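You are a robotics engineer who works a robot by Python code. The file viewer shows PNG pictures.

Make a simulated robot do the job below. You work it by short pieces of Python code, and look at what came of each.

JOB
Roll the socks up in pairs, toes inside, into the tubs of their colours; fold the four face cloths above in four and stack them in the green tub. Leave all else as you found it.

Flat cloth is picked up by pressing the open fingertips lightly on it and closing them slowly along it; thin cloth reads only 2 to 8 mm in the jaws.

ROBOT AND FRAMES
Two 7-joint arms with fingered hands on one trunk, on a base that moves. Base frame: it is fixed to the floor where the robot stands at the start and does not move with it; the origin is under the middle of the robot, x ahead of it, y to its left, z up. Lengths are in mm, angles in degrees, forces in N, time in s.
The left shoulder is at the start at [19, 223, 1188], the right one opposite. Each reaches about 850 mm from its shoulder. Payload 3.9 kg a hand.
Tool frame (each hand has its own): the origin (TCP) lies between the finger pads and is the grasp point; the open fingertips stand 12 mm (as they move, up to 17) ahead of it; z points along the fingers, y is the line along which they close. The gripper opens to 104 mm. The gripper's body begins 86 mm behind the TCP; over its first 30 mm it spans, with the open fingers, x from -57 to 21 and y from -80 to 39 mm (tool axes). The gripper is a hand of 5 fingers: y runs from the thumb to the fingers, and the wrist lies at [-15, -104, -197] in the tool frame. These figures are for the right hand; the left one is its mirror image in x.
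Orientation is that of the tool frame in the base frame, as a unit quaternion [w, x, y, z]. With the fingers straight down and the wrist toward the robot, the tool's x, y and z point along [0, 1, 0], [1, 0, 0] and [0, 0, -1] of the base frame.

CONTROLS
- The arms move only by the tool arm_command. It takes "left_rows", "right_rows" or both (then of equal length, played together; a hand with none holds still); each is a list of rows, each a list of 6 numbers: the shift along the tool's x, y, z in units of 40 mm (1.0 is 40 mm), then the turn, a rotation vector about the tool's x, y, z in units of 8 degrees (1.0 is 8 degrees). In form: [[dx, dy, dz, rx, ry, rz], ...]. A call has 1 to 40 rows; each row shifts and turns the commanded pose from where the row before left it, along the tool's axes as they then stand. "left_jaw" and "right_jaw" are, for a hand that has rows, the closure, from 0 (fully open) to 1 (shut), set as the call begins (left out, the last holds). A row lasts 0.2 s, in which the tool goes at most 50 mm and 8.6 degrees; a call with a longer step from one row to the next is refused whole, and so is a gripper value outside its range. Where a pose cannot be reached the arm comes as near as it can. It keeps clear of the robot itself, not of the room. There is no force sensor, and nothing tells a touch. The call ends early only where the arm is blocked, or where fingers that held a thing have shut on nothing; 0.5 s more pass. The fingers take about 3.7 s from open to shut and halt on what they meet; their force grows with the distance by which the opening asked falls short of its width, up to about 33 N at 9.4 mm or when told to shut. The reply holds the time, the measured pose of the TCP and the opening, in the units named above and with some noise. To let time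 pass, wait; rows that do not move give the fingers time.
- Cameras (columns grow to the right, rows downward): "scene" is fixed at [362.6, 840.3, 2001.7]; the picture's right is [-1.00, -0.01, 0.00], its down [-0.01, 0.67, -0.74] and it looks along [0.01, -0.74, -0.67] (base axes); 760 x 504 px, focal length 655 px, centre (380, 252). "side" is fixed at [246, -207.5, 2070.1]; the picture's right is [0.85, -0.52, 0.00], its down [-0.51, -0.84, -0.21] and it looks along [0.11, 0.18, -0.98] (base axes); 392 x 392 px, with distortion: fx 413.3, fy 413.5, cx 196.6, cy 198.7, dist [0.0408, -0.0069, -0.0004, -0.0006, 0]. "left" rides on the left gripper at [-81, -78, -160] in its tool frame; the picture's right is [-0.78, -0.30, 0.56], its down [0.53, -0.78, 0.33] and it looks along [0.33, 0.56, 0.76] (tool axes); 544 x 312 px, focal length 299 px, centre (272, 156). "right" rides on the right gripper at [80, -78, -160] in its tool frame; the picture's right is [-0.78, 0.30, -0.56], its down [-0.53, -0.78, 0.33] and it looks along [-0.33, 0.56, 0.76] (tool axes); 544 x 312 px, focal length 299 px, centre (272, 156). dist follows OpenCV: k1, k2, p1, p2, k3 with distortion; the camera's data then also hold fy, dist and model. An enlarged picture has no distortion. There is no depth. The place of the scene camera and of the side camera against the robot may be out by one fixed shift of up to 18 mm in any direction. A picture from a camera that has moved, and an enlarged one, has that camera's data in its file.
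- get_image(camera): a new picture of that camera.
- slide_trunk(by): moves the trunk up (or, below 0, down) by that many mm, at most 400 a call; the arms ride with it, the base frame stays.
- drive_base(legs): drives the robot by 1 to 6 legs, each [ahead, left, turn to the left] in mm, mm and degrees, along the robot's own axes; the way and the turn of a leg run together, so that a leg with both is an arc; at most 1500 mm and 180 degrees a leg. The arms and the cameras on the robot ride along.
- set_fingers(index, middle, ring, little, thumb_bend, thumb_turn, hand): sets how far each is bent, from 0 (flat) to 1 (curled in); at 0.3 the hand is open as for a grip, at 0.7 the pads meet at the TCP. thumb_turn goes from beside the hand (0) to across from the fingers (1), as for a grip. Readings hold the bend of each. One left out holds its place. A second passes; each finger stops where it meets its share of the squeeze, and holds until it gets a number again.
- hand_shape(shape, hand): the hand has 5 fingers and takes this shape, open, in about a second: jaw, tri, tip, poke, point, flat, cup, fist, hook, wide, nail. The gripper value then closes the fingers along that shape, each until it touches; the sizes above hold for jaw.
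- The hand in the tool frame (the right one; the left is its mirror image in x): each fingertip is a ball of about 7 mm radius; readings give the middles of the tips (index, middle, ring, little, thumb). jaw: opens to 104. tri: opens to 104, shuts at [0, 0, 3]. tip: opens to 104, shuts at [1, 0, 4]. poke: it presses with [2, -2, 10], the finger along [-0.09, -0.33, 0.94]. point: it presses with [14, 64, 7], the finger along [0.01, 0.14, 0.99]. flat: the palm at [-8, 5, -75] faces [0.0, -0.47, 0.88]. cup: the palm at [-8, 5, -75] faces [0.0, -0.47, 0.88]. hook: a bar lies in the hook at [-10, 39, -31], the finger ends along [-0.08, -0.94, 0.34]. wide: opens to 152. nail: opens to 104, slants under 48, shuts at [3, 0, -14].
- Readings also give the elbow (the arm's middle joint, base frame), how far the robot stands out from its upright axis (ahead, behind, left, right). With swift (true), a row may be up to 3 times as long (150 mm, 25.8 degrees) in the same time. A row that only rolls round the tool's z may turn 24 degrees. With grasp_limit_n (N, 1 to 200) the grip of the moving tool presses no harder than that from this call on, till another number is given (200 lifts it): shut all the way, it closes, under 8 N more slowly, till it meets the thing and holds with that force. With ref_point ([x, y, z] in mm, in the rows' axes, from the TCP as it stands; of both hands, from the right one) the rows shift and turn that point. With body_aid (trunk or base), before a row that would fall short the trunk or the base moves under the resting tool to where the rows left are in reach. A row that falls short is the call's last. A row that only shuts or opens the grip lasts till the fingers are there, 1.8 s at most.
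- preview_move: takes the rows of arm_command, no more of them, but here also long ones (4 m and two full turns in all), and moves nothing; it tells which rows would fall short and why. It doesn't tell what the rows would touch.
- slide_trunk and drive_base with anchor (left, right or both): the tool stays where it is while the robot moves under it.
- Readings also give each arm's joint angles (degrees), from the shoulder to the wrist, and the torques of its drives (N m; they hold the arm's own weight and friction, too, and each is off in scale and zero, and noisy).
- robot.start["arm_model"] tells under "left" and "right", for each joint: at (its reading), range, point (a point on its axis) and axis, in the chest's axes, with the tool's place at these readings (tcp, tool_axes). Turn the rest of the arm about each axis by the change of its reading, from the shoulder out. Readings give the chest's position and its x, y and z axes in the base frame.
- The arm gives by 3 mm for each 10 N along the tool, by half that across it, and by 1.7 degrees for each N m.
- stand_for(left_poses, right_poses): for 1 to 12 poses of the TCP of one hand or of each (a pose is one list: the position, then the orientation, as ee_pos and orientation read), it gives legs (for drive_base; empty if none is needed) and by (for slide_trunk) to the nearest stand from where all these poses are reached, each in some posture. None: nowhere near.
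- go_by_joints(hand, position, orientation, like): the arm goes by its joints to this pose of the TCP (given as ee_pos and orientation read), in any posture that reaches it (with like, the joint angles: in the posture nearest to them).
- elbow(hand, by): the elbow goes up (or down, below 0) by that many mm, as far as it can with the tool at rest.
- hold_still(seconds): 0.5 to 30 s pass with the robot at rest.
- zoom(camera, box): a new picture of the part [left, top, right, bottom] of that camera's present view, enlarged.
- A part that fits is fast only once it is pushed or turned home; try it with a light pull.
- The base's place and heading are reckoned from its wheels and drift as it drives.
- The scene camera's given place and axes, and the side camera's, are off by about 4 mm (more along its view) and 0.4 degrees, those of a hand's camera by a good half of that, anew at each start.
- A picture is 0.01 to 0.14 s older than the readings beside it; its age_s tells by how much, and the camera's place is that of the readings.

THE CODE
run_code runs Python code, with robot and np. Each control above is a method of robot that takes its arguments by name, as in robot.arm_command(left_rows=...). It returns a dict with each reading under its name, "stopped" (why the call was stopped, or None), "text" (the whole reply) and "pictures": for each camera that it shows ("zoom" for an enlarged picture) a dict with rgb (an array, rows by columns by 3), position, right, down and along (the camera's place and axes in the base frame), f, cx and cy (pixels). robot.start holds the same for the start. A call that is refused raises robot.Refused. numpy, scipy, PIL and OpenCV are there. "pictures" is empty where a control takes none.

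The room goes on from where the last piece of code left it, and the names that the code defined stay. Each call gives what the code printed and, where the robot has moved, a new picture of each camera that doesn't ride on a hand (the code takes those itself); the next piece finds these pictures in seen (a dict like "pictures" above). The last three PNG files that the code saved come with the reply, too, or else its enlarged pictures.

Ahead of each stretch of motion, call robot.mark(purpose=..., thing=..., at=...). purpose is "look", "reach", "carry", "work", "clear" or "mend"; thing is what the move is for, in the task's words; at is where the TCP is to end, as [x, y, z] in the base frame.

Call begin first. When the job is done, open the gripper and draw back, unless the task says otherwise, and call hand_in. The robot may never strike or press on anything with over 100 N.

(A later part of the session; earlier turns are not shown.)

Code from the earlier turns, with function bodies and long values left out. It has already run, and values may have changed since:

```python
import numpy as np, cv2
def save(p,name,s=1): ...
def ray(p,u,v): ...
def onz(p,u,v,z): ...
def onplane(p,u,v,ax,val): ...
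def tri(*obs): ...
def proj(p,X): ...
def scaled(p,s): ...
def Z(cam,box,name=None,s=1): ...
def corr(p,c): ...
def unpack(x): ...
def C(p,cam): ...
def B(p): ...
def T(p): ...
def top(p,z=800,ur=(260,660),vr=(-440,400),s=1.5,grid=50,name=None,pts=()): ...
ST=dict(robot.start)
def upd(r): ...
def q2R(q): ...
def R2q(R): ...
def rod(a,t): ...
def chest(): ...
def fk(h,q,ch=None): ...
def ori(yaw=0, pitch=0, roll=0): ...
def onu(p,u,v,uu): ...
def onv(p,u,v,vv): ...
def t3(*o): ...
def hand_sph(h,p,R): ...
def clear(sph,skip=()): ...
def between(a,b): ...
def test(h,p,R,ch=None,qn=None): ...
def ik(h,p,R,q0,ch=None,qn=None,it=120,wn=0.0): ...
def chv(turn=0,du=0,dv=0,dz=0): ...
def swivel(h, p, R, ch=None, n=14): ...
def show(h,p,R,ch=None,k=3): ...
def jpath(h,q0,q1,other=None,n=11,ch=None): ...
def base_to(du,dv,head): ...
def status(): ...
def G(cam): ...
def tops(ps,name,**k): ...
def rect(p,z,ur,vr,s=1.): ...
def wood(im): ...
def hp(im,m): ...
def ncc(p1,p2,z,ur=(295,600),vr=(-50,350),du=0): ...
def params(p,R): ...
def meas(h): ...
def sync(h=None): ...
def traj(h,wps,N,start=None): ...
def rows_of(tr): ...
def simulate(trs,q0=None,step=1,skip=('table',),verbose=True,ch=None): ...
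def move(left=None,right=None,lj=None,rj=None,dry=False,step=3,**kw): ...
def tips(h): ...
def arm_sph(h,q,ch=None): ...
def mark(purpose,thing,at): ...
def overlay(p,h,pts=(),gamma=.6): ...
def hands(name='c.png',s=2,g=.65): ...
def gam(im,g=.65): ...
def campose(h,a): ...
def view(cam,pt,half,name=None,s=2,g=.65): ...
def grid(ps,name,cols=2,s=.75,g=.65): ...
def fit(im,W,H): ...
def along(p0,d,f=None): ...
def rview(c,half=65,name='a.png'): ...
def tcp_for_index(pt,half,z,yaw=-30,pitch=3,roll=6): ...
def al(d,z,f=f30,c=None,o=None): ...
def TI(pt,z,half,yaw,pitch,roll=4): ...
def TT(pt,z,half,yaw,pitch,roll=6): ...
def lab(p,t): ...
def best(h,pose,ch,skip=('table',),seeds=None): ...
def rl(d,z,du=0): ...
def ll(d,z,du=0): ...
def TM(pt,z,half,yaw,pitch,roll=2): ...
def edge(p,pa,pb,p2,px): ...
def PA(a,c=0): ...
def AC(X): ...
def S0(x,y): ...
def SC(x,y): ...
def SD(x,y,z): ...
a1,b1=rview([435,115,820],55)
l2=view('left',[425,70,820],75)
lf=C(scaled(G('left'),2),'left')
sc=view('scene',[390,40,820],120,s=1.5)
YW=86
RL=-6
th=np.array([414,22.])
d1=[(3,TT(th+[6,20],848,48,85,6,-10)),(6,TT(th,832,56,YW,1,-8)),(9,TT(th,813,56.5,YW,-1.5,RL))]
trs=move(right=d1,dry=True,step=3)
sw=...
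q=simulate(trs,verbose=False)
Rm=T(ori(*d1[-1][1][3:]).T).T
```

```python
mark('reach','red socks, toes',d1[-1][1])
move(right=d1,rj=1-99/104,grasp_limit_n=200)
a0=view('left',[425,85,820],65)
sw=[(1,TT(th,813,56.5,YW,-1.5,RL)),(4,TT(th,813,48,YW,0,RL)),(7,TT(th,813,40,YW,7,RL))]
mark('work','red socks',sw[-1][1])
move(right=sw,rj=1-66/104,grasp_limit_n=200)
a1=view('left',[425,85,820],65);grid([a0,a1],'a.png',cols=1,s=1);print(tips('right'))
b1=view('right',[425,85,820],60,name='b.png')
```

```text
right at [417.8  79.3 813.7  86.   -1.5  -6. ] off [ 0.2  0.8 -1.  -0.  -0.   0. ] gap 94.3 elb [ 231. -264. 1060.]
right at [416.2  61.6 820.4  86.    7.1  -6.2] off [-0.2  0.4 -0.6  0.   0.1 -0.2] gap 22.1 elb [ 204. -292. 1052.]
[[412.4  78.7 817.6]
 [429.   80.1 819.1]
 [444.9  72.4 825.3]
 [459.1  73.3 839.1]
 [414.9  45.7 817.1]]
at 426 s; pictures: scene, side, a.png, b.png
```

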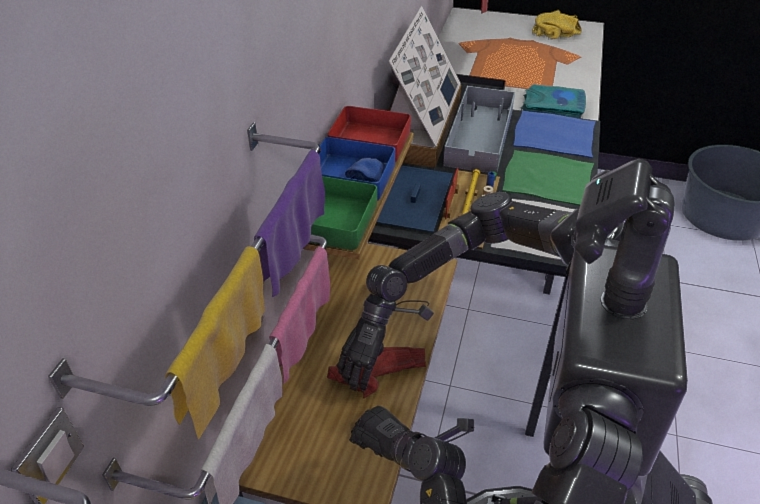

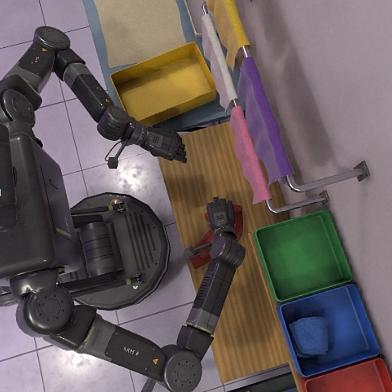

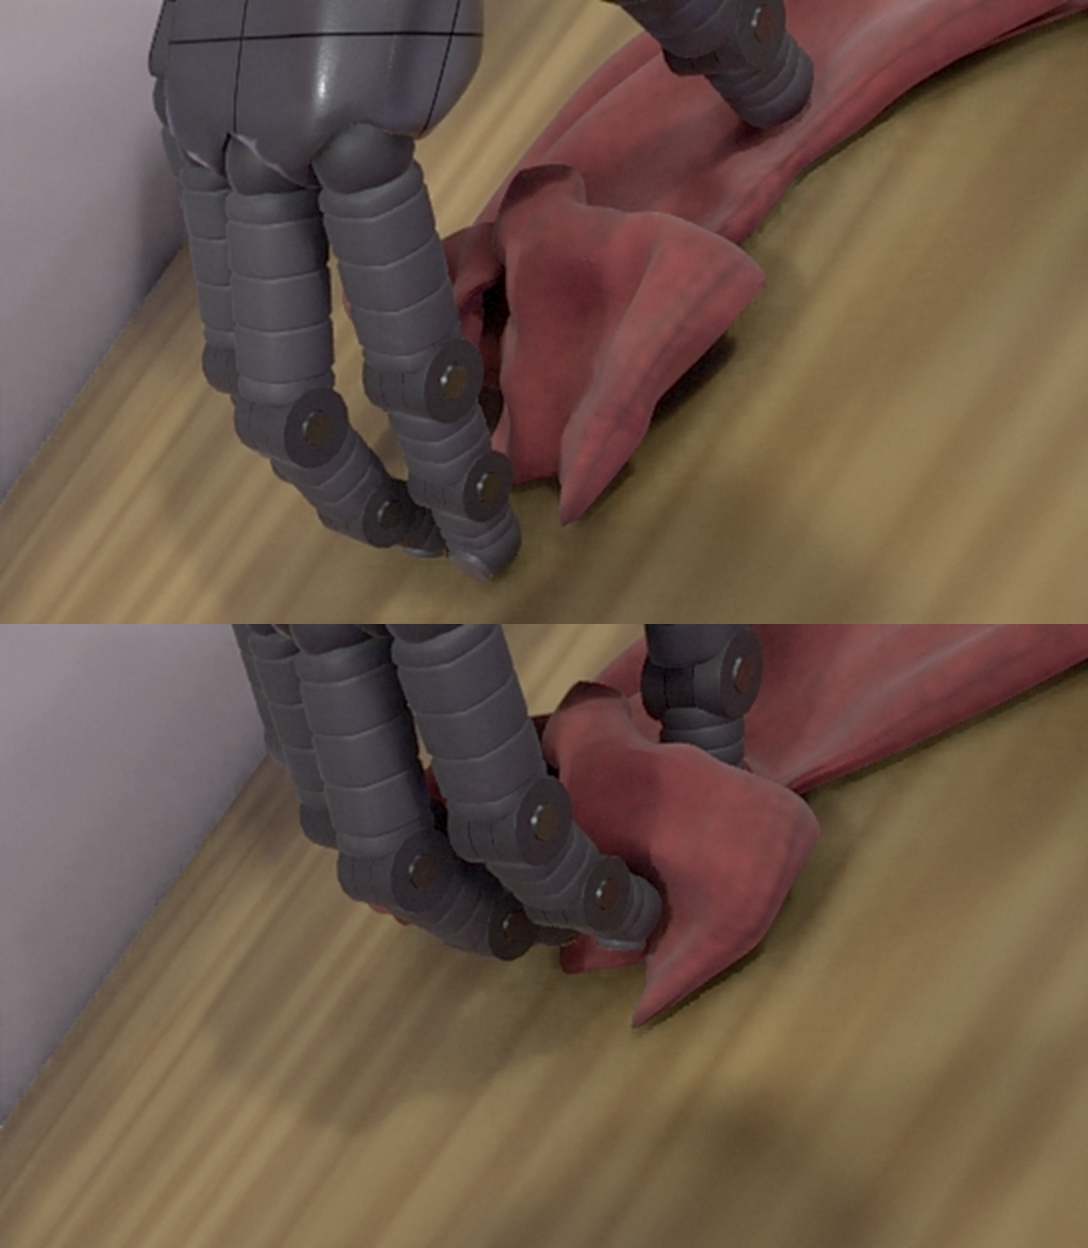

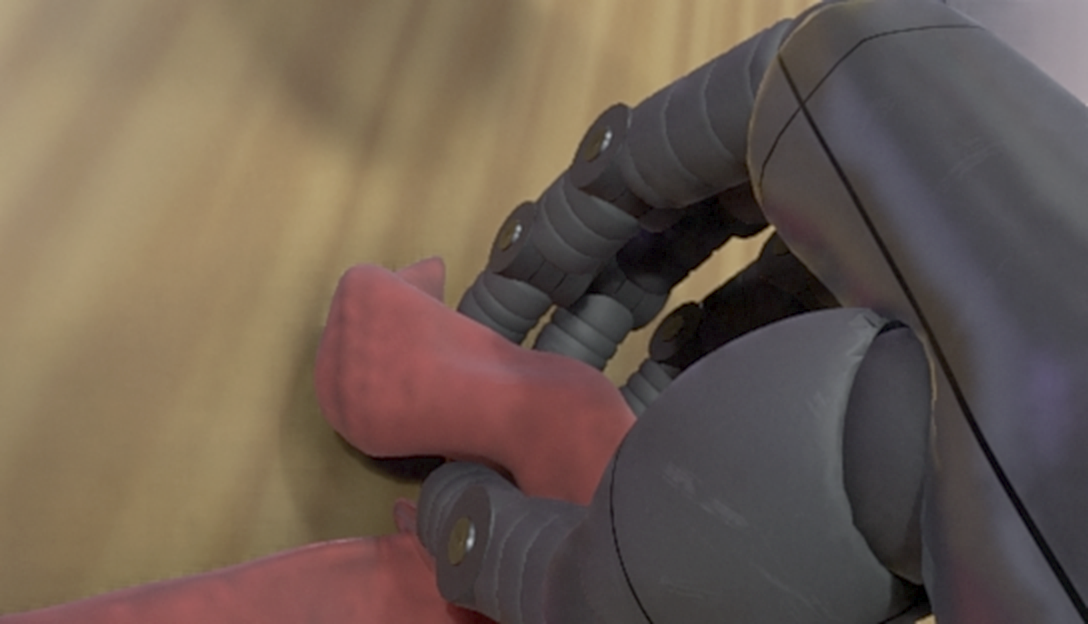

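```python
print(ST['text'][:2500])
sc=view('scene',[425,65,825],60,s=1.3);lf=view('left',[410,40,820],90)
save(np.vstack([gam(lf['rgb'],.6),fit(gam(sc['rgb'],.6),1088,660)]),'a.png')
```

```text
t: 425.7
left_ee_pos: [397.9, 146.1, 895.1]
left_orientation: [0.165, 0.92, 0.34, 0.105]
left_finger_gap: 30.0
left_shape: tip
left_bend: [0.58, 0.93, 0.95, 0.96, 0.59, 1.0]
left_fingertips: [[0.0, 22.1, 5.0], [9.0, -4.0, -46.9], [25.2, -7.2, -54.3], [36.2, -9.2, -61.8], [0.0, -23.1, 3.7]]
left_joint angles: [26.3, 55.2, -55.0, 138.4, 9.1, -53.7, 44.9]
left_joint torques: [7.45, 5.19, 4.37, 3.66, -0.55, 0.6, 0.04]
left_elbow: [242.0, 575.0, 1010.0]
right_ee_pos: [417.7, -50.4, 820.4]
right_orientation: [0.064, 0.17, 0.982, 0.052]
right_finger_gap: 22.1
right_shape: jaw
right_bend: [0.62, 0.61, 0.65, 0.65, 0.62, 1.0]
right_fingertips: [[5.5, 16.3, 4.3], [-11.0, 19.0, 4.9], [-28.1, 13.3, -0.2], [-43.6, 16.8, -12.1], [0.3, -16.2, 1.3]]
right_joint angles: [58.9, 41.9, -77.4, 95.6, 91.5, -44.3, -48.0]
right_joint torques: [14.0, 2.28, 6.42, 2.0, 0.46, 0.67, -0.12]
right_elbow: [120.0, -336.0, 1052.0]
right joints allow a turn about the tool's z of: [140.0, -150.0]
trunk travel left (down, up): [-303.0, 89.0]
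robot x, y, heading: [5.9, 140.0, -15.6]
stands out: [500.0, 370.0, 560.0, 500.0]
chest position: [-14.6, 145.0, 1188.3]
chest axes: [[0.9633, -0.2667, -0.0304], [0.2668, 0.9637, -0.0002], [0.0293, -0.0079, 0.9995]]
at 426 s; pictures: a.png
```

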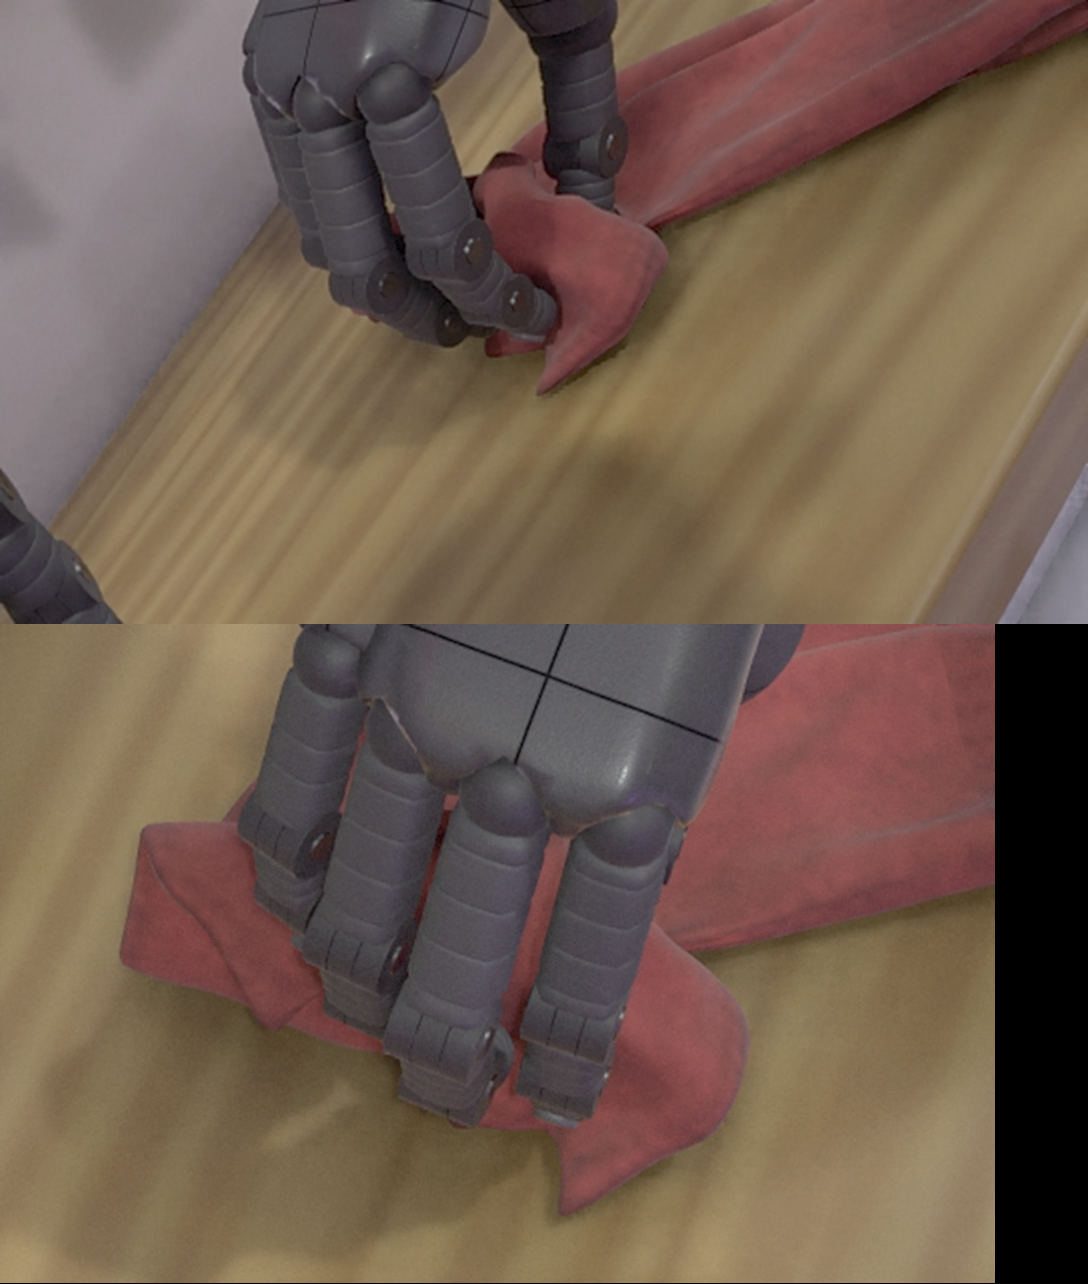

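```python
w=[(2,[417,62,828,86,7,-6]),(5,[426,68,856,86,8,-12])]
trs=move(right=w,dry=True,step=5)
mark('reach','red socks, toe fold',w[-1][1])
move(right=w,rj=1-42/104,grasp_limit_n=200)
a1,b1=rview([435,70,822],60);print(tips('right'))
```

```text
max step 13.4 2.9
 0 r [ 59  42 -77  95  92 -45 -48] e0 [(39, 'shelf', 'wrist'), (49, 'bracket', 'wrist')] | (128, 'fm', 'fm')
 5 r [ 61  44 -77 101  86 -42 -43] e0 [(24, 'shelf', 'wrist'), (41, 'tubs', 'wrist')] | (108, 'fm', 'fm')
every row is in reach
right fingertips at the last pose, as now bent (base frame): [[430.0, -28.0, 853.0], [446.0, -32.0, 856.0], [458.0, -43.0, 863.0], [469.0, -47.0, 878.0], [424.0, -62.0, 851.0]]
right at [425.8  68.6 855.6  85.9   8.  -11.9] off [-0.2  0.6 -0.4 -0.1  0.   0.1] gap 41.0 elb [ 206. -299. 1068.]
[[422.8  97.1 854.7]
 [439.7  95.4 857.7]
 [454.8  93.6 865.3]
 [466.6  92.9 879.6]
 [424.9  40.3 848.3]]
at 428 s; pictures: scene, side, a.png
```

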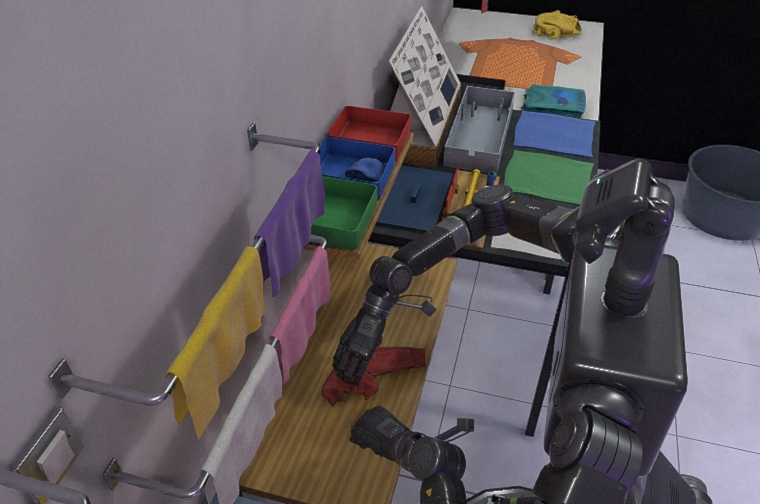

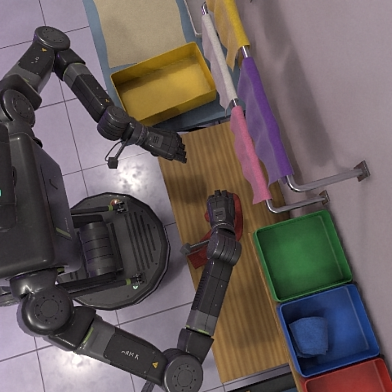

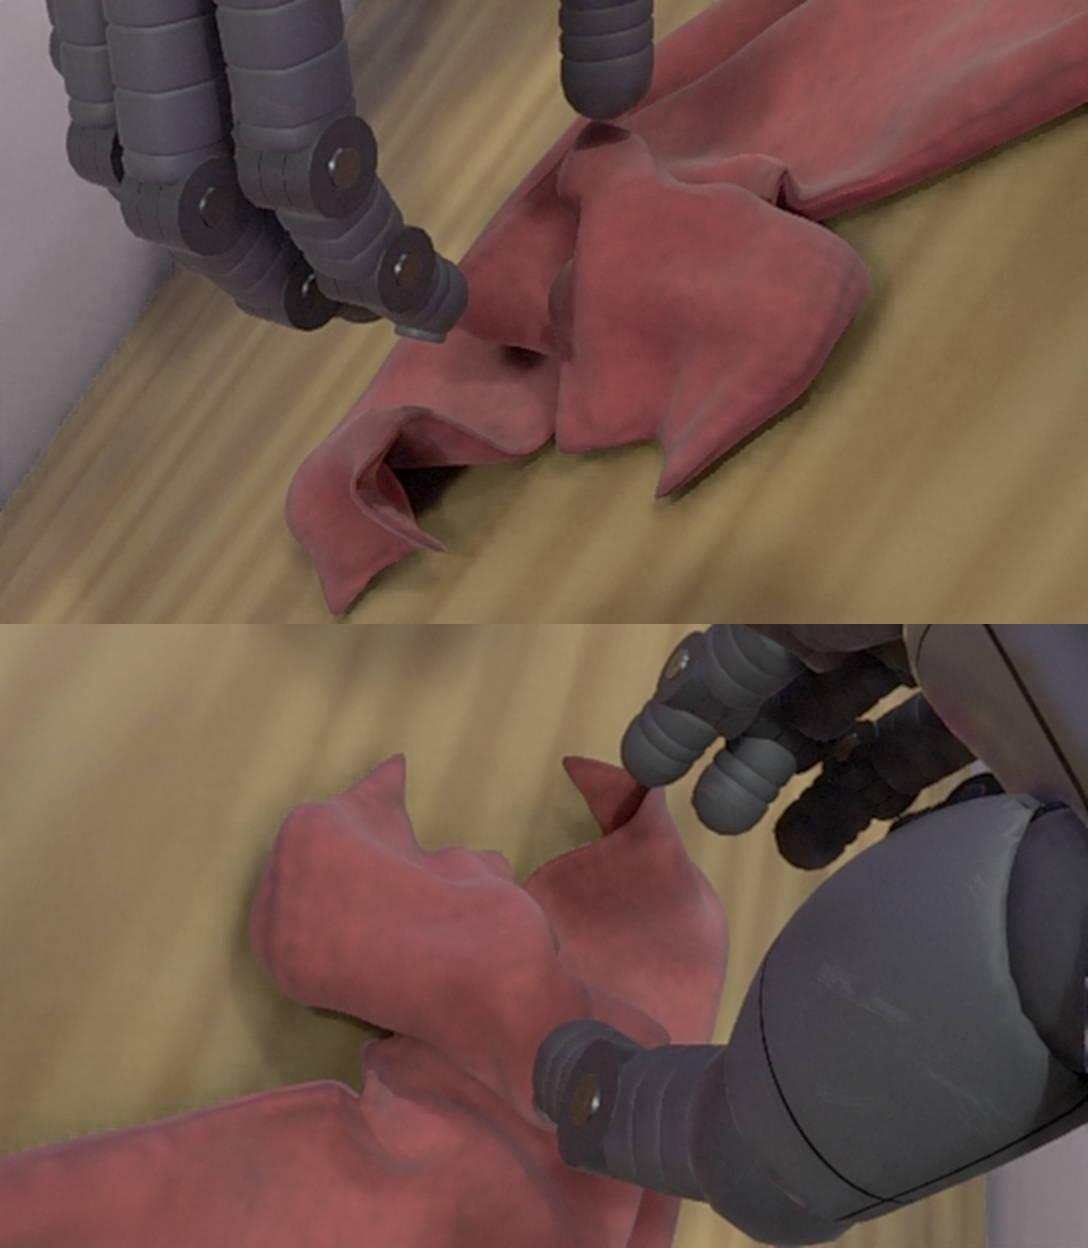

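```python
for n,pa,pb in [('B tip1',(660,496),(401,755)),('B tip2',(558,450),(505,855)),('A tip in',(447,550),(565,757)),('B crest in',(866,285),(255,930)),('A arch',(410,408),(625,828)),('ruck',(780,165),(368,1045))]:
    print(n,t3((a1,)+pa,(b1,pb[0],pb[1]-624)))
print('A tip out',T(onz(a1,340,610,803)).round())
lf=C(scaled(G('left'),2),'left');sc=view('scene',[400,60,820],120,s=1.5)
tops([lf,sc],'b.png',z=810,ur=(280,520),vr=(-50,170),s=3.4,grid=20)
```

```text
B tip1 (array([401.,  98., 805.]), [0.5, 0.5])
B tip2 (array([431.,  90., 806.]), [0.9, 0.9])
A tip in (array([437., 118., 810.]), [0.9, 0.9])
B crest in (array([385.,  52., 806.]), [0.5, 0.5])
A arch (array([445.,  98., 828.]), [1.0, 1.0])
ruck (array([403.,  37., 822.]), [0.7, 0.7])
A tip out [463. 131. 803.]
at 428 s; pictures: b.png
```

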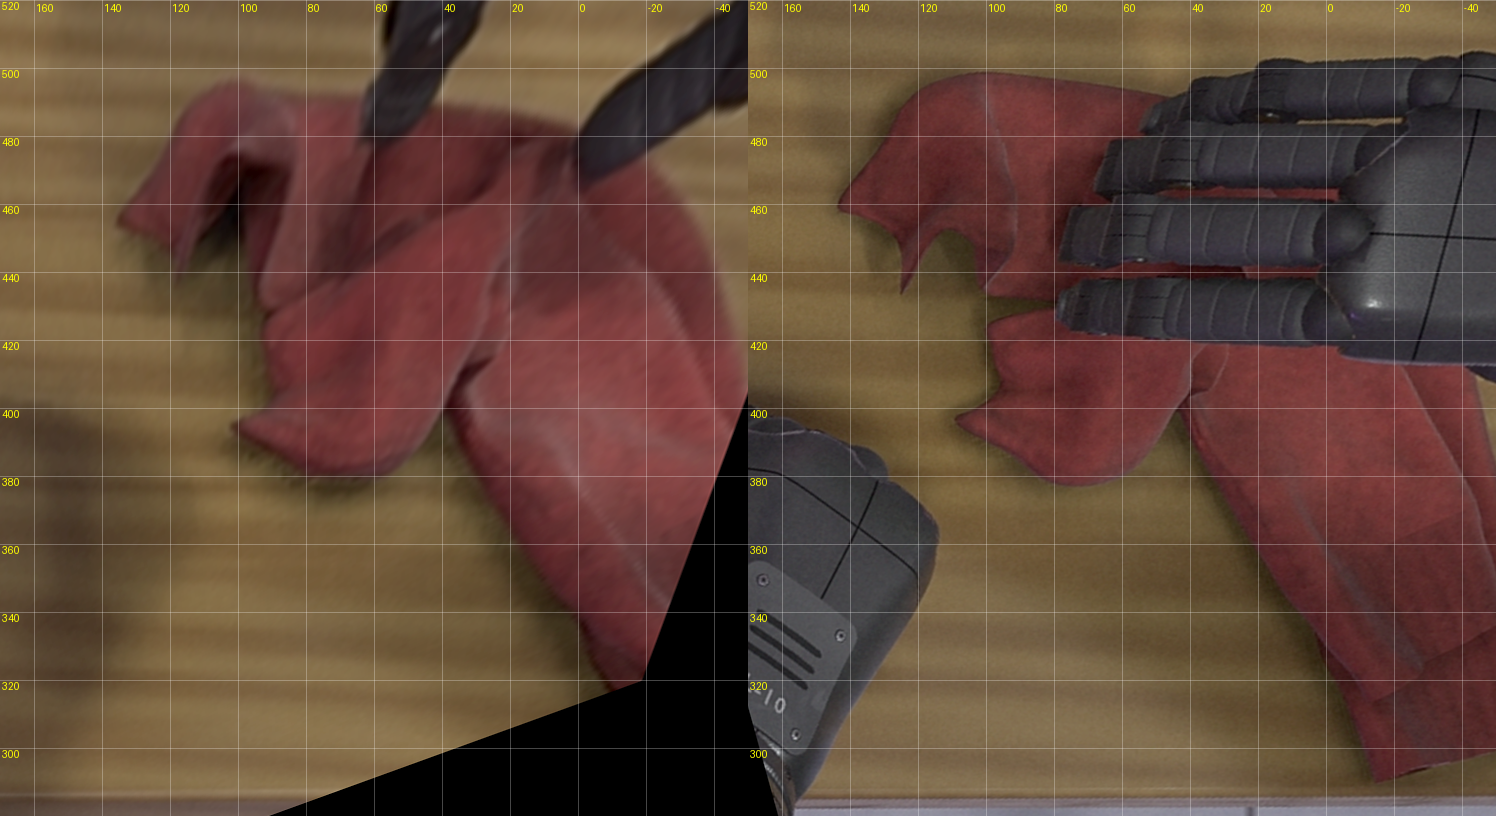

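```python
pinR=TT([412,-10],812,12,58,19,-3)
wr=[(3,[420,40,858,74,12,-9]),(7,list(np.array(pinR)+[0,0,20,0,0,0])),(10,pinR)]
gl=[402,88,815.5,-32,8,2]
wl=[(3,[355,215,890,-35,20,5]),(8,[396,105,858,-33,12,3]),(12,gl)]
trs=move(left=wl,right=wr,dry=True,step=2)
q=simulate(trs,verbose=False)
simulate({'left':traj('left',[(3,[412,108,850,-32,12,2]),(6,[436,134,848,-32,14,2]),(8,[441,138,826,-32,14,2])],8,start=gl),'right':traj('right',[(1,pinR)],8,start=pinR)},q0=q,step=3)
```

```text
max step 30.4 5.6
 0 l [ 26  55 -55 138   9 -54  45] e0 [(95, 'tray', 'flange'), (109, 'lowcloth', 'lit')] | r [ 62  44 -78 101  86 -42 -43] e0 [(24, 'shelf', 'wrist'), (41, 'tubs', 'wrist')] | (107, 'fm', 'fm')
 2 l [ 28  50 -57 137   9 -58  43] e0 [(92, 'tray', 'fore'), (106, 'lowcloth', 'lit')] | r [ 60  48 -77 104  83 -38 -35] e0 [(39, 'shelf', 'wrist'), (54, 'tubs', 'wrist')] | (103, 'fm', 'fm')
 4 l [ 32  42 -59 133  10 -64  41] e0 [(65, 'tray', 'elb'), (94, 'ltable', 'elb')] | r [ 57  53 -76 107  78 -32 -25] e0 [(60, 'shelf', 'wrist'), (73, 'lowcloth', 'palm')] | (91, 'fm', 'fm')
 6 l [ 37  29 -62 123  11 -70  40] e0 [(22, 'tray', 'elb'), (62, 'ltable', 'elb')] | r [ 51  57 -74 108  76 -24 -19] e0 [(87, 'shelf', 'wrist'), (93, 'lowcloth', 'kn')] | (62, 'fm', 'fm')
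 8 l [ 39  22 -64 115  12 -72  40] e0 [(3, 'tray', 'elb'), (53, 'ltable', 'elb')] | r [ 49  58 -75 107  76 -21 -19] e0 [(100, 'shelf', 'wrist'), (108, 'lowcloth', 'kn')] | (28, 'fm', 'fm')
10 l [ 39  19 -65 109  12 -71  40] e0 [(-1, 'tray', 'elb'), (48, 'ltable', 'elb')] | r [ 49  57 -75 105  76 -20 -21] e0 [(108, 'shelf', 'wrist'), (119, 'lowcloth', 'kn')] | (12, 'fm', 'fm')
12 l [ 38  18 -65 106  12 -70  40] e0 [(-3, 'tray', 'elb'), (45, 'ltable', 'elb')] | r [ 49  57 -75 105  76 -20 -21] e0 [(108, 'shelf', 'wrist'), (119, 'lowcloth', 'kn')] | (8, 'fm', 'fm')
every row is in reach
left fingertips at the last pose, as now bent (base frame): [[426.0, -36.0, 814.0], [410.0, -7.0, 862.0], [418.0, 6.0, 870.0], [424.0, 16.0, 877.0], [396.0, -3.0, 809.0]]
right fingertips at the last pose, as now bent (base frame): [[419.0, -87.0, 823.0], [430.0, -100.0, 824.0], [440.0, -113.0, 829.0], [447.0, -124.0, 842.0], [383.0, -128.0, 806.0]]
 0 l [ 38  18 -65 106  12 -70  40] e0 [(-3, 'tray', 'elb'), (45, 'ltable', 'elb')] | r [ 49  57 -75 105  76 -20 -21] e0 [(108, 'shelf', 'wrist'), (119, 'lowcloth', 'kn')] | (8, 'fm', 'fm')
 3 l [ 39  22 -63 112  13 -69  40] e0 [(3, 'tray', 'elb'), (55, 'ltable', 'elb')] | r [ 49  57 -75 105  76 -20 -21] e0 [(108, 'shelf', 'wrist'), (119, 'lowcloth', 'kn')] | (35, 'fm', 'fm')
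 6 l [ 40  26 -61 110  15 -63  38] e0 [(11, 'tray', 'elb'), (62, 'ltable', 'elb')] | r [ 49  57 -75 105  76 -20 -21] e0 [(108, 'shelf', 'wrist'), (119, 'lowcloth', 'kn')] | (66, 'fm', 'fm')
 8 l [ 38  26 -62 107  14 -59  38] e0 [(12, 'tray', 'fore'), (58, 'ltable', 'elb')] | r [ 49  57 -75 105  76 -20 -21] e0 [(108, 'shelf', 'wrist'), (119, 'lowcloth', 'kn')] | (68, 'fm', 'fm')
at 428 s; pictures: scene, side
```

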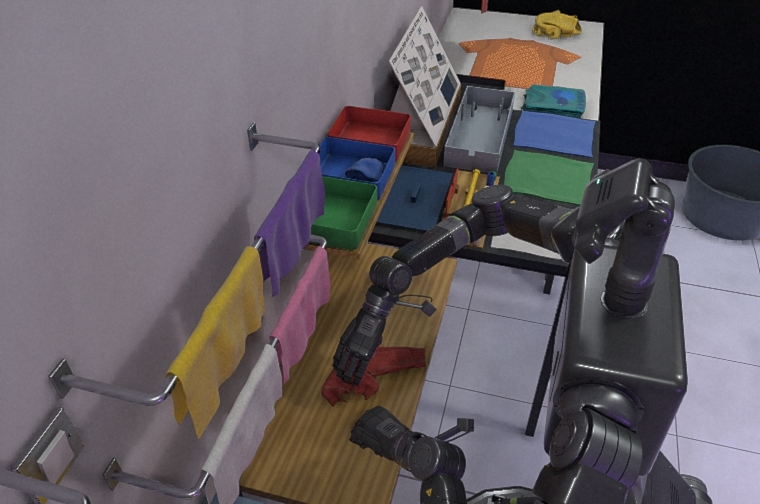

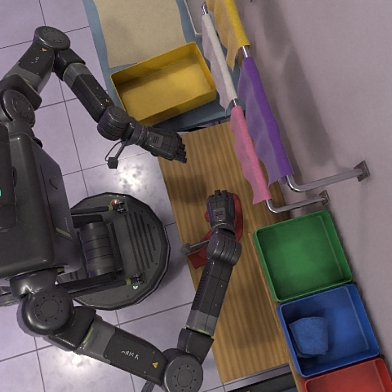

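```python
pinR=TT([402,-16],812,12,56,20,-3)
wr=[(3,[416,36,858,74,12,-9]),(7,list(np.array(pinR)+[0,0,20,0,0,0])),(10,pinR)]
gl=[413,81,820,-82,20,8]
wl=[(4,[365,215,895,-55,22,6]),(10,[406,110,860,-80,21,8]),(14,gl)]
trs=move(left=wl,right=wr,dry=True,step=2)
q=simulate(trs,verbose=False)
simulate({'left':traj('left',[(3,[420,100,852,-82,20,9]),(6,[446,130,850,-84,20,11]),(8,[451,136,828,-84,20,12])],8,start=gl),'right':traj('right',[(1,pinR)],8,start=pinR)},q0=q,step=3)
Rm=T(ori(*gl[3:]).T).T
print('left tips',[(np.array(gl[:3])+Rm@np.array([0,s*22.5,4.3])).round(1) for s in(1,-1)])
```

```text
max step 23.4 6.5
 0 l [ 26  55 -55 138   9 -54  45] e0 [(95, 'tray', 'flange'), (109, 'lowcloth', 'lit')] | r [ 62  44 -78 101  86 -42 -43] e0 [(24, 'shelf', 'wrist'), (41, 'tubs', 'wrist')] | (107, 'fm', 'fm')
 2 l [ 31  56 -58 135  17 -46  38] e0 [(93, 'tray', 'flange'), (102, 'lowcloth', 'lit')] | r [ 60  48 -77 105  83 -38 -35] e0 [(41, 'shelf', 'wrist'), (56, 'tubs', 'wrist')] | (110, 'fm', 'fm')
 4 l [ 42  56 -65 128  34 -36  22] e0 [(90, 'lowcloth', 'lit'), (96, 'tray', 'fore')] | r [ 56  54 -76 109  78 -31 -24] e0 [(66, 'shelf', 'wrist'), (78, 'lowcloth', 'kn')] | (113, 'fm', 'fm')
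 6 l [ 52  51 -74 120  49 -30   7] e0 [(83, 'lowcloth', 'kn'), (94, 'tray', 'fore')] | r [ 49  60 -74 111  71 -22 -14] e0 [(100, 'lowcloth', 'kn'), (101, 'shelf', 'wrist')] | (111, 'fm', 'fm')
 8 l [ 61  44 -83 110  66 -25 -10] e0 [(76, 'lowcloth', 'kn'), (90, 'tray', 'fore')] | r [ 47  60 -74 110  69 -19 -12] e0 [(114, 'shelf', 'wrist'), (115, 'lowcloth', 'kn')] | (76, 'fm', 'fm')
10 l [ 64  37 -87 102  77 -23 -23] e0 [(74, 'lowcloth', 'palm'), (86, 'tray', 'fore')] | r [ 46  59 -75 108  70 -17 -14] e0 [(121, 'shelf', 'wrist'), (125, 'lowcloth', 'kn')] | (46, 'fm', 'fm')
12 l [ 63  32 -89  97  80 -22 -27] e0 [(72, 'tray', 'fore'), (79, 'lowcloth', 'wrist')] | r [ 46  59 -75 108  70 -17 -14] e0 [(121, 'shelf', 'wrist'), (125, 'lowcloth', 'kn')] | (17, 'fm', 'fm')
14 l [ 62  30 -90  93  82 -22 -30] e0 [(64, 'tray', 'fore'), (80, 'lowcloth', 'wrist')] | r [ 46  59 -75 108  70 -17 -14] e0 [(121, 'shelf', 'wrist'), (125, 'lowcloth', 'kn')] | (3, 'fm', 'fm')
every row is in reach
left fingertips at the last pose, as now bent (base frame): [[418.0, -52.0, 823.0], [425.0, -10.0, 863.0], [440.0, -6.0, 872.0], [451.0, -3.0, 879.0], [423.0, -10.0, 809.0]]
right fingertips at the last pose, as now bent (base frame): [[408.0, -91.0, 824.0], [419.0, -104.0, 825.0], [429.0, -118.0, 830.0], [436.0, -130.0, 842.0], [371.0, -131.0, 806.0]]
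 0 l [ 62  30 -90  93  82 -22 -30] e0 [(64, 'tray', 'fore'), (80, 'lowcloth', 'wrist')] | r [ 46  59 -75 108  70 -17 -14] e0 [(121, 'shelf', 'wrist'), (125, 'lowcloth', 'kn')] | (3, 'fm', 'fm')
 3 l [ 65  34 -88  97  83 -24 -29] e0 [(68, 'lowcloth', 'wrist'), (84, 'tray', 'fore')] | r [ 46  59 -75 108  70 -17 -14] e0 [(121, 'shelf', 'wrist'), (125, 'lowcloth', 'kn')] | (30, 'fm', 'fm')
 6 l [ 64  36 -85  93  97 -26 -48] e0 [(44, 'lowcloth', 'wrist'), (76, 'tray', 'fore')] | r [ 46  59 -75 108  70 -17 -14] e0 [(121, 'shelf', 'wrist'), (125, 'lowcloth', 'kn')] | (57, 'fm', 'fm')
 8 l [ 61  35 -84  90  99 -25 -54] e0 [(50, 'lowcloth', 'wrist'), (57, 'tray', 'fore')] | r [ 46  59 -75 108  70 -17 -14] e0 [(121, 'shelf', 'wrist'), (125, 'lowcloth', 'kn')] | (58, 'fm', 'fm')
left tips [array([416.7,  58.7, 823.7]), array([410.9, 100.6, 808.3])]
at 428 s; pictures: scene, side
```

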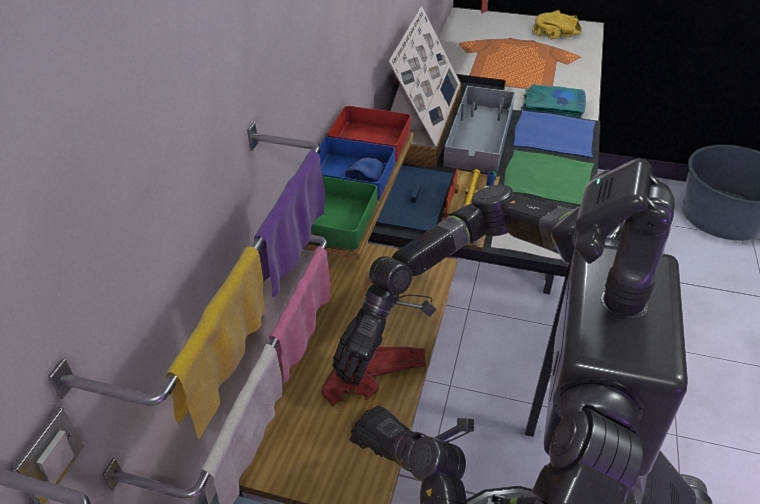

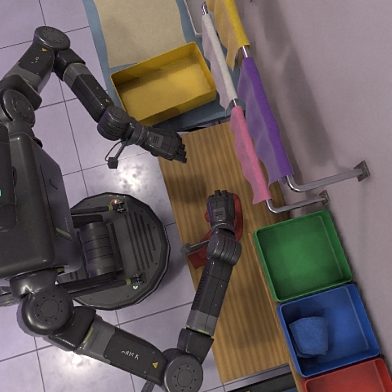

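```python
pinR=TT([388,-14],812,12,40,16,-2)
wr=[(3,[414,36,858,73,11,-9]),(8,list(np.array(pinR)+[0,0,20,0,0,0])),(11,pinR)]
trs={'left':traj('left',wl,14),'right':traj('right',wr,14)};simulate(trs,step=3)
mark('reach','upper red toe',gl)
move(left=wl,right=wr,rj=0.9,grasp_limit_n=200)
a0,b0=rview([415,80,818],55);print(tips('left'))
```

```text
0 l [ 26  55 -55 138   9 -54  45] e0 [(95, 'tray', 'flange'), (109, 'lowcloth', 'lit')] | r [ 62  44 -78 101  86 -42 -43] e0 [(24, 'shelf', 'wrist'), (41, 'tubs', 'wrist')] | (107, 'fm', 'fm')
 3 l [ 37  56 -61 132  26 -40  30] e0 [(94, 'tray', 'flange'), (96, 'lowcloth', 'lit')] | r [ 59  51 -77 108  77 -36 -25] e0 [(55, 'shelf', 'wrist'), (69, 'lowcloth', 'palm')] | (110, 'fm', 'fm')
 6 l [ 52  51 -74 120  49 -30   7] e0 [(83, 'lowcloth', 'kn'), (94, 'tray', 'fore')] | r [ 46  58 -69 117  44 -34  16] e0 [(99, 'lowcloth', 'kn'), (107, 'shelf', 'heel')] | (104, 'fm', 'fm')
 9 l [ 63  40 -86 106  73 -24 -18] e0 [(75, 'lowcloth', 'palm'), (88, 'tray', 'fore')] | r [ 36  57 -63 119  30 -35  30] e0 [(124, 'lowcloth', 'kn'), (131, 'shelf', 'heel')] | (59, 'fm', 'fm')
12 l [ 63  32 -89  97  80 -22 -27] e0 [(72, 'tray', 'fore'), (79, 'lowcloth', 'wrist')] | r [ 35  57 -64 117  28 -34  30] e0 [(134, 'lowcloth', 'kn'), (141, 'shelf', 'heel')] | (20, 'fm', 'fm')
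14 l [ 62  30 -90  93  82 -22 -30] e0 [(64, 'tray', 'fore'), (80, 'lowcloth', 'wrist')] | r [ 35  57 -64 117  28 -34  30] e0 [(134, 'lowcloth', 'kn'), (141, 'shelf', 'heel')] | (6, 'fm', 'fm')
left at [413.5  80.6 820.7 -81.7  20.2   7.8] off [ 0.5 -0.4  0.7  0.3  0.2 -0.2] gap 30.0 elb [ 242.  506. 1040.]
right at [395.9  -7.1 818.6  40.1  16.1  -2.1] off [-0.2 -0.   0.2  0.1  0.1 -0.1] gap 11.0 elb [ 100. -351. 1027.]
[[417.4  58.4 823.7]
 [413.1 101.  864.1]
 [427.1 109.4 871.9]
 [436.2 115.7 879.6]
 [411.  100.8 809.3]]
at 431 s; pictures: scene, side, a.png
```

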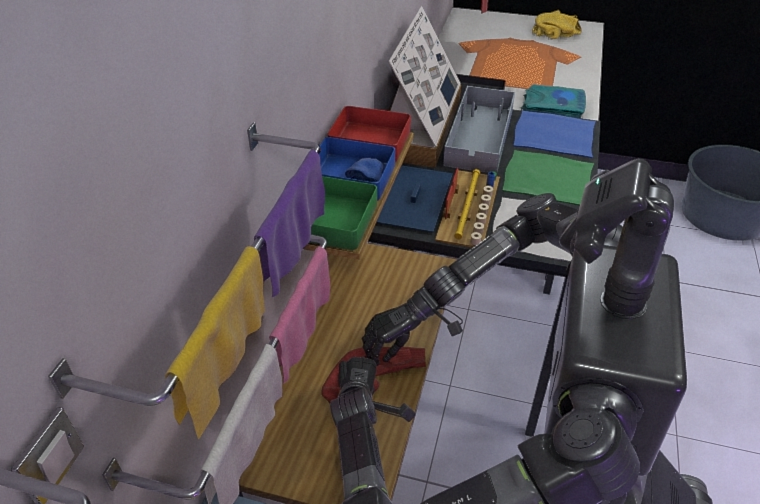

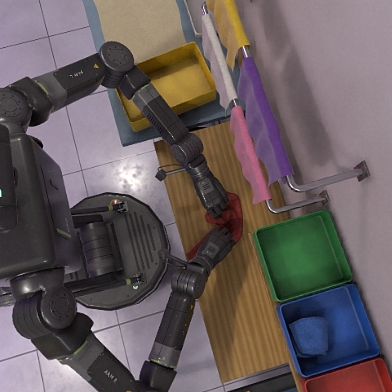

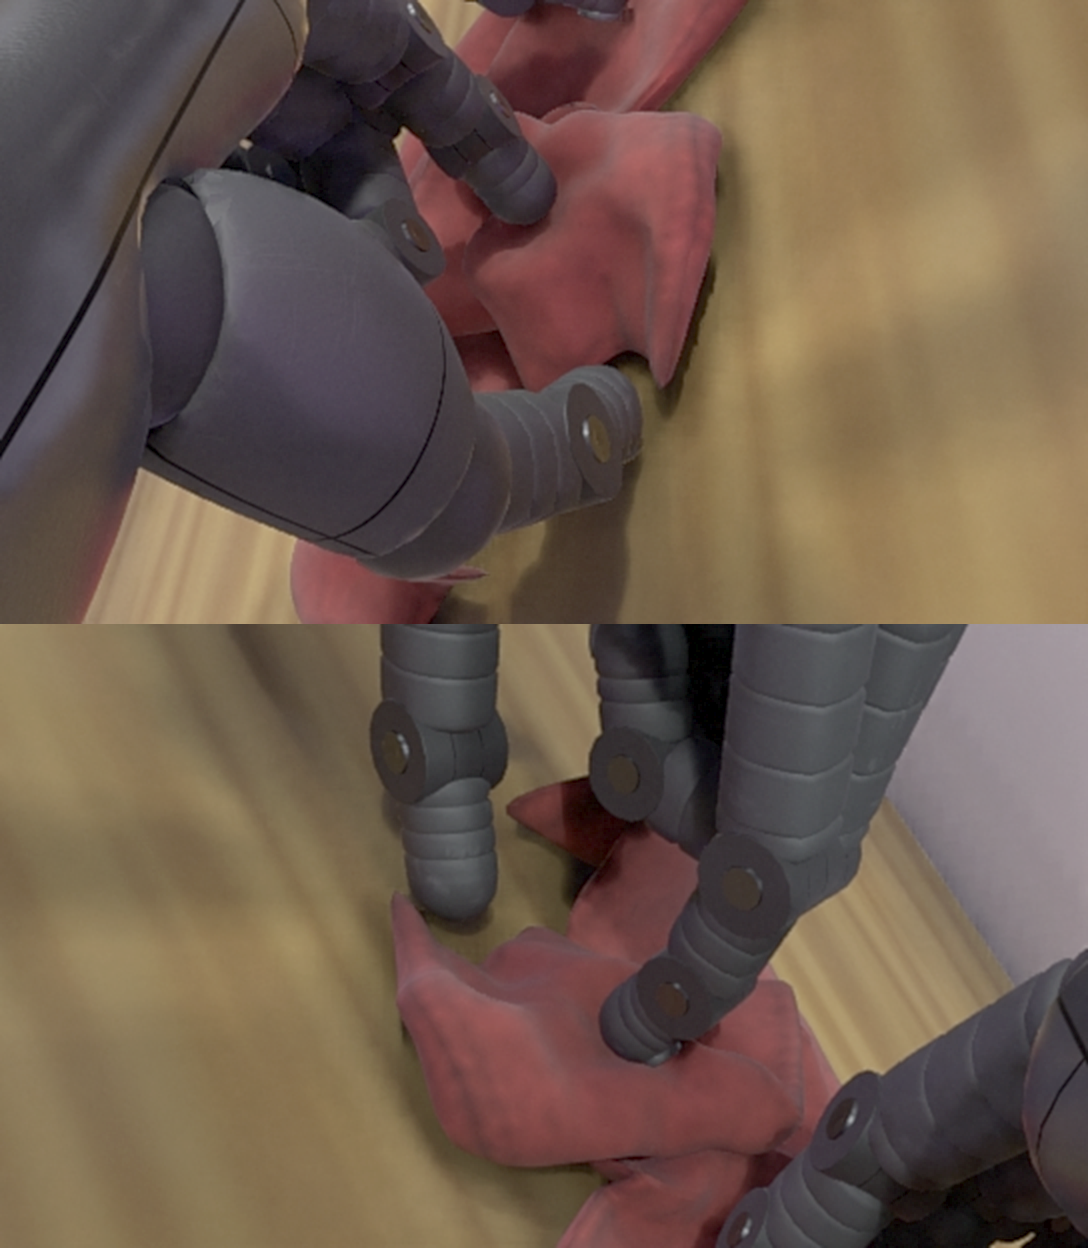

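```python
move(left=[(9,[413,80,817,-82,20,8])],lj=1,grasp_limit_n=7)
wl=[(3,[418,94,852,-82,20,9]),(6,[444,124,852,-84,20,11])]
mark('work','upper red toe',[451,136,828])
move(left=wl,grasp_limit_n=7)
a1,b1=rview([440,100,825],65)
sd=view('side',[430,70,820],110,s=2)
im=top(sd,z=812,ur=(340,520),vr=(-40,200),s=4,grid=20,name='b.png')
```

```text
left at [412.5  80.6 816.8 -81.7  20.2   7.8] off [-0.5  0.6 -0.2  0.3  0.2 -0.2] gap 0.0 elb [ 241.  506. 1038.]
left at [443.8 124.8 852.1 -84.1  20.1  10.7] off [-0.2  0.8  0.1 -0.1  0.1 -0.3] gap 0.0 elb [ 233.  532. 1055.]
at 436 s; pictures: scene, side, a.png, b.png
```

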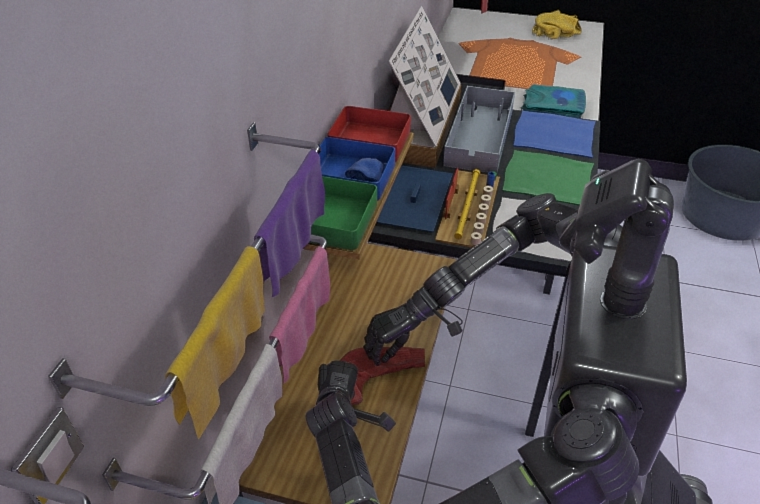

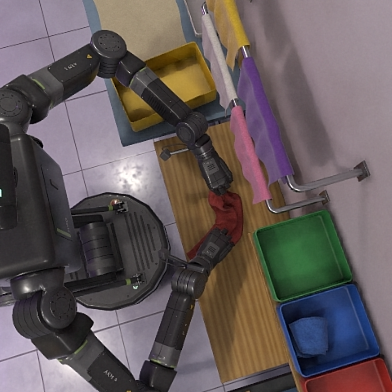

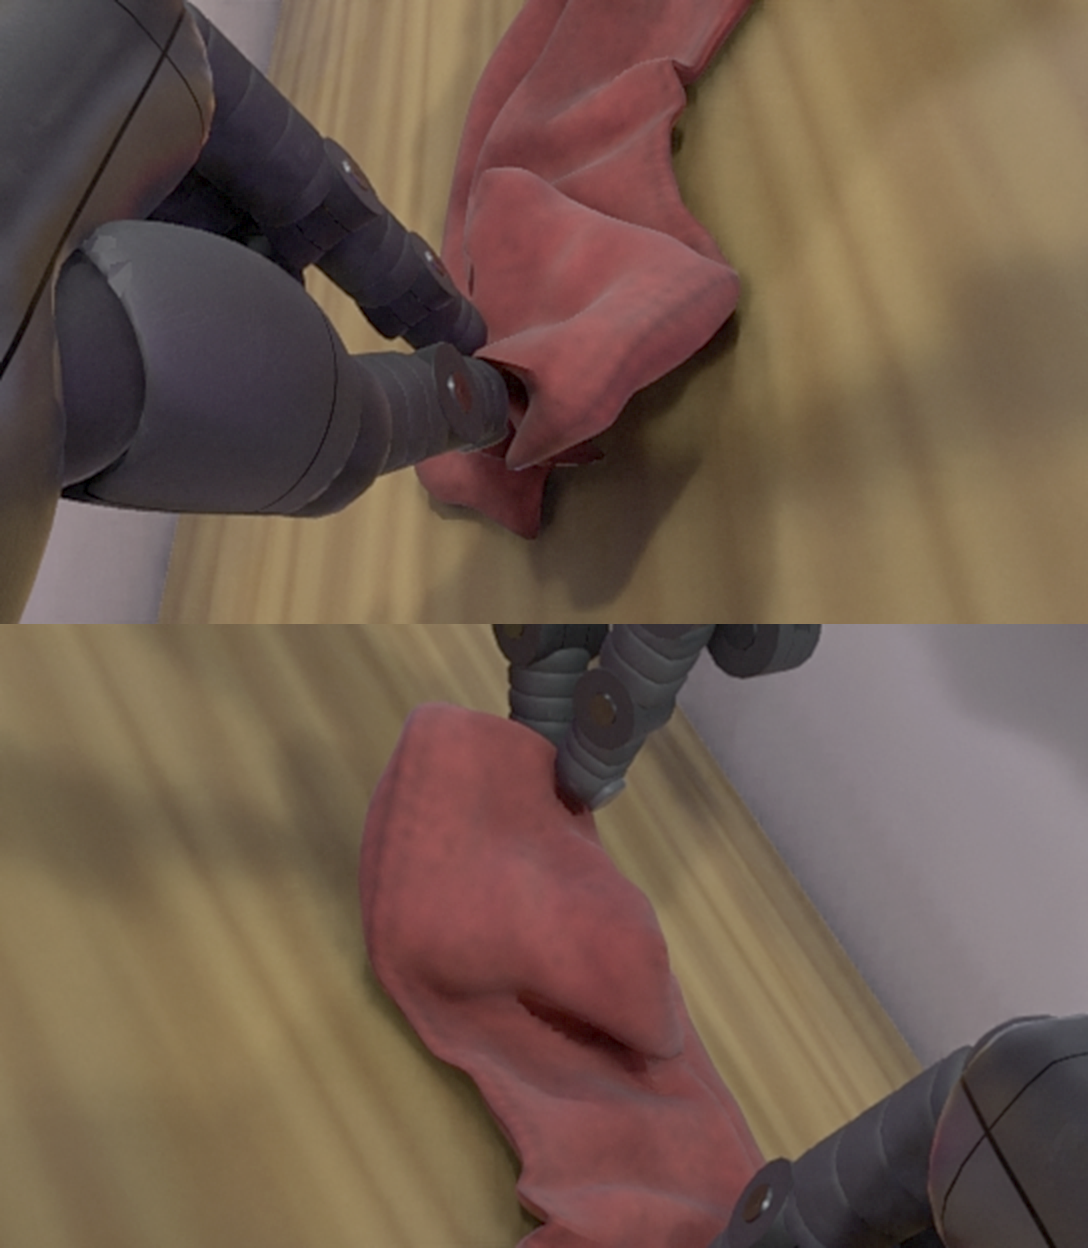

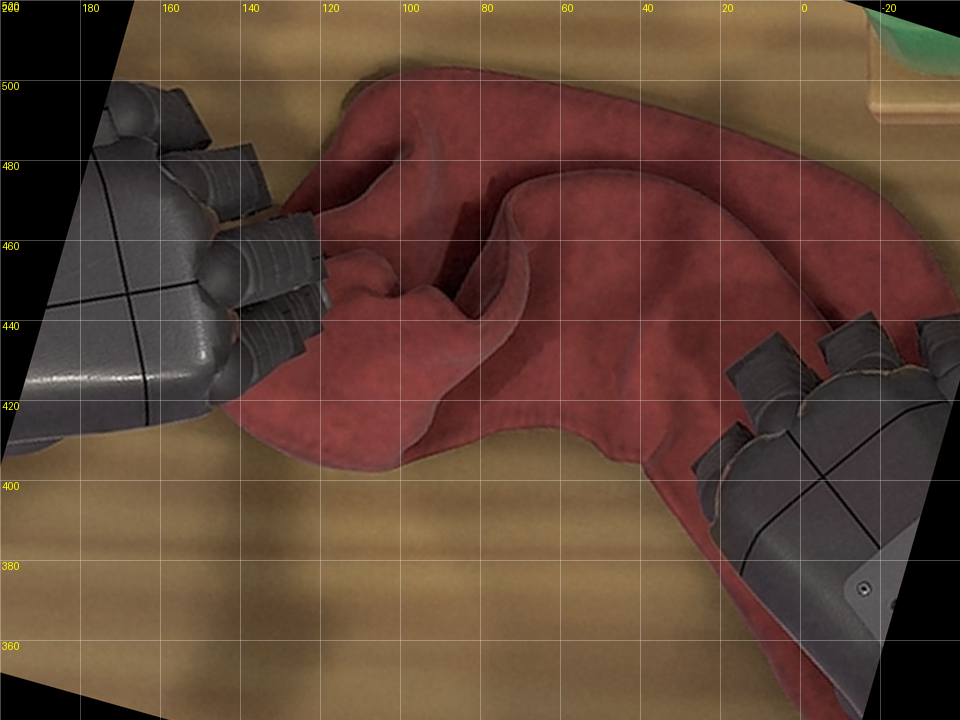

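```python
wl=[(3,[470,150,848,-82,20,16]),(6,[486,168,842,-80,20,19])]
trs=move(left=wl,dry=True,step=3)
move(left=wl,grasp_limit_n=7)
a1,b1=rview([460,120,825],65)
sd=view('side',[440,80,820],110,s=2)
im=top(sd,z=812,ur=(340,540),vr=(-40,200),s=4,grid=20,name='b.png')
```

```text
max step 15.6 2.5
 0 l [ 63  35 -84  94  94 -27 -46] e0 [(46, 'lowcloth', 'wrist'), (78, 'tray', 'fore')] | (54, 'fm', 'fm')
 3 l [ 63  38 -84  93  91 -23 -46] e0 [(44, 'lowcloth', 'wrist'), (70, 'tray', 'fore')] | (82, 'fm', 'fm')
 6 l [ 62  39 -84  92  87 -20 -44] e0 [(45, 'lowcloth', 'wrist'), (60, 'tray', 'fore')] | (102, 'fm', 'fm')
every row is in reach
left fingertips at the last pose, as now bent (base frame): [[512.0, 29.0, 839.0], [505.0, 57.0, 895.0], [518.0, 63.0, 906.0], [528.0, 66.0, 914.0], [517.0, 41.0, 834.0]]
left at [486.  168.9 841.5 -79.9  20.   19.2] off [ 0.   0.9 -0.5  0.1 -0.   0.2] gap 0.0 elb [ 222.  550. 1059.]
at 438 s; pictures: scene, side, a.png, b.png
```

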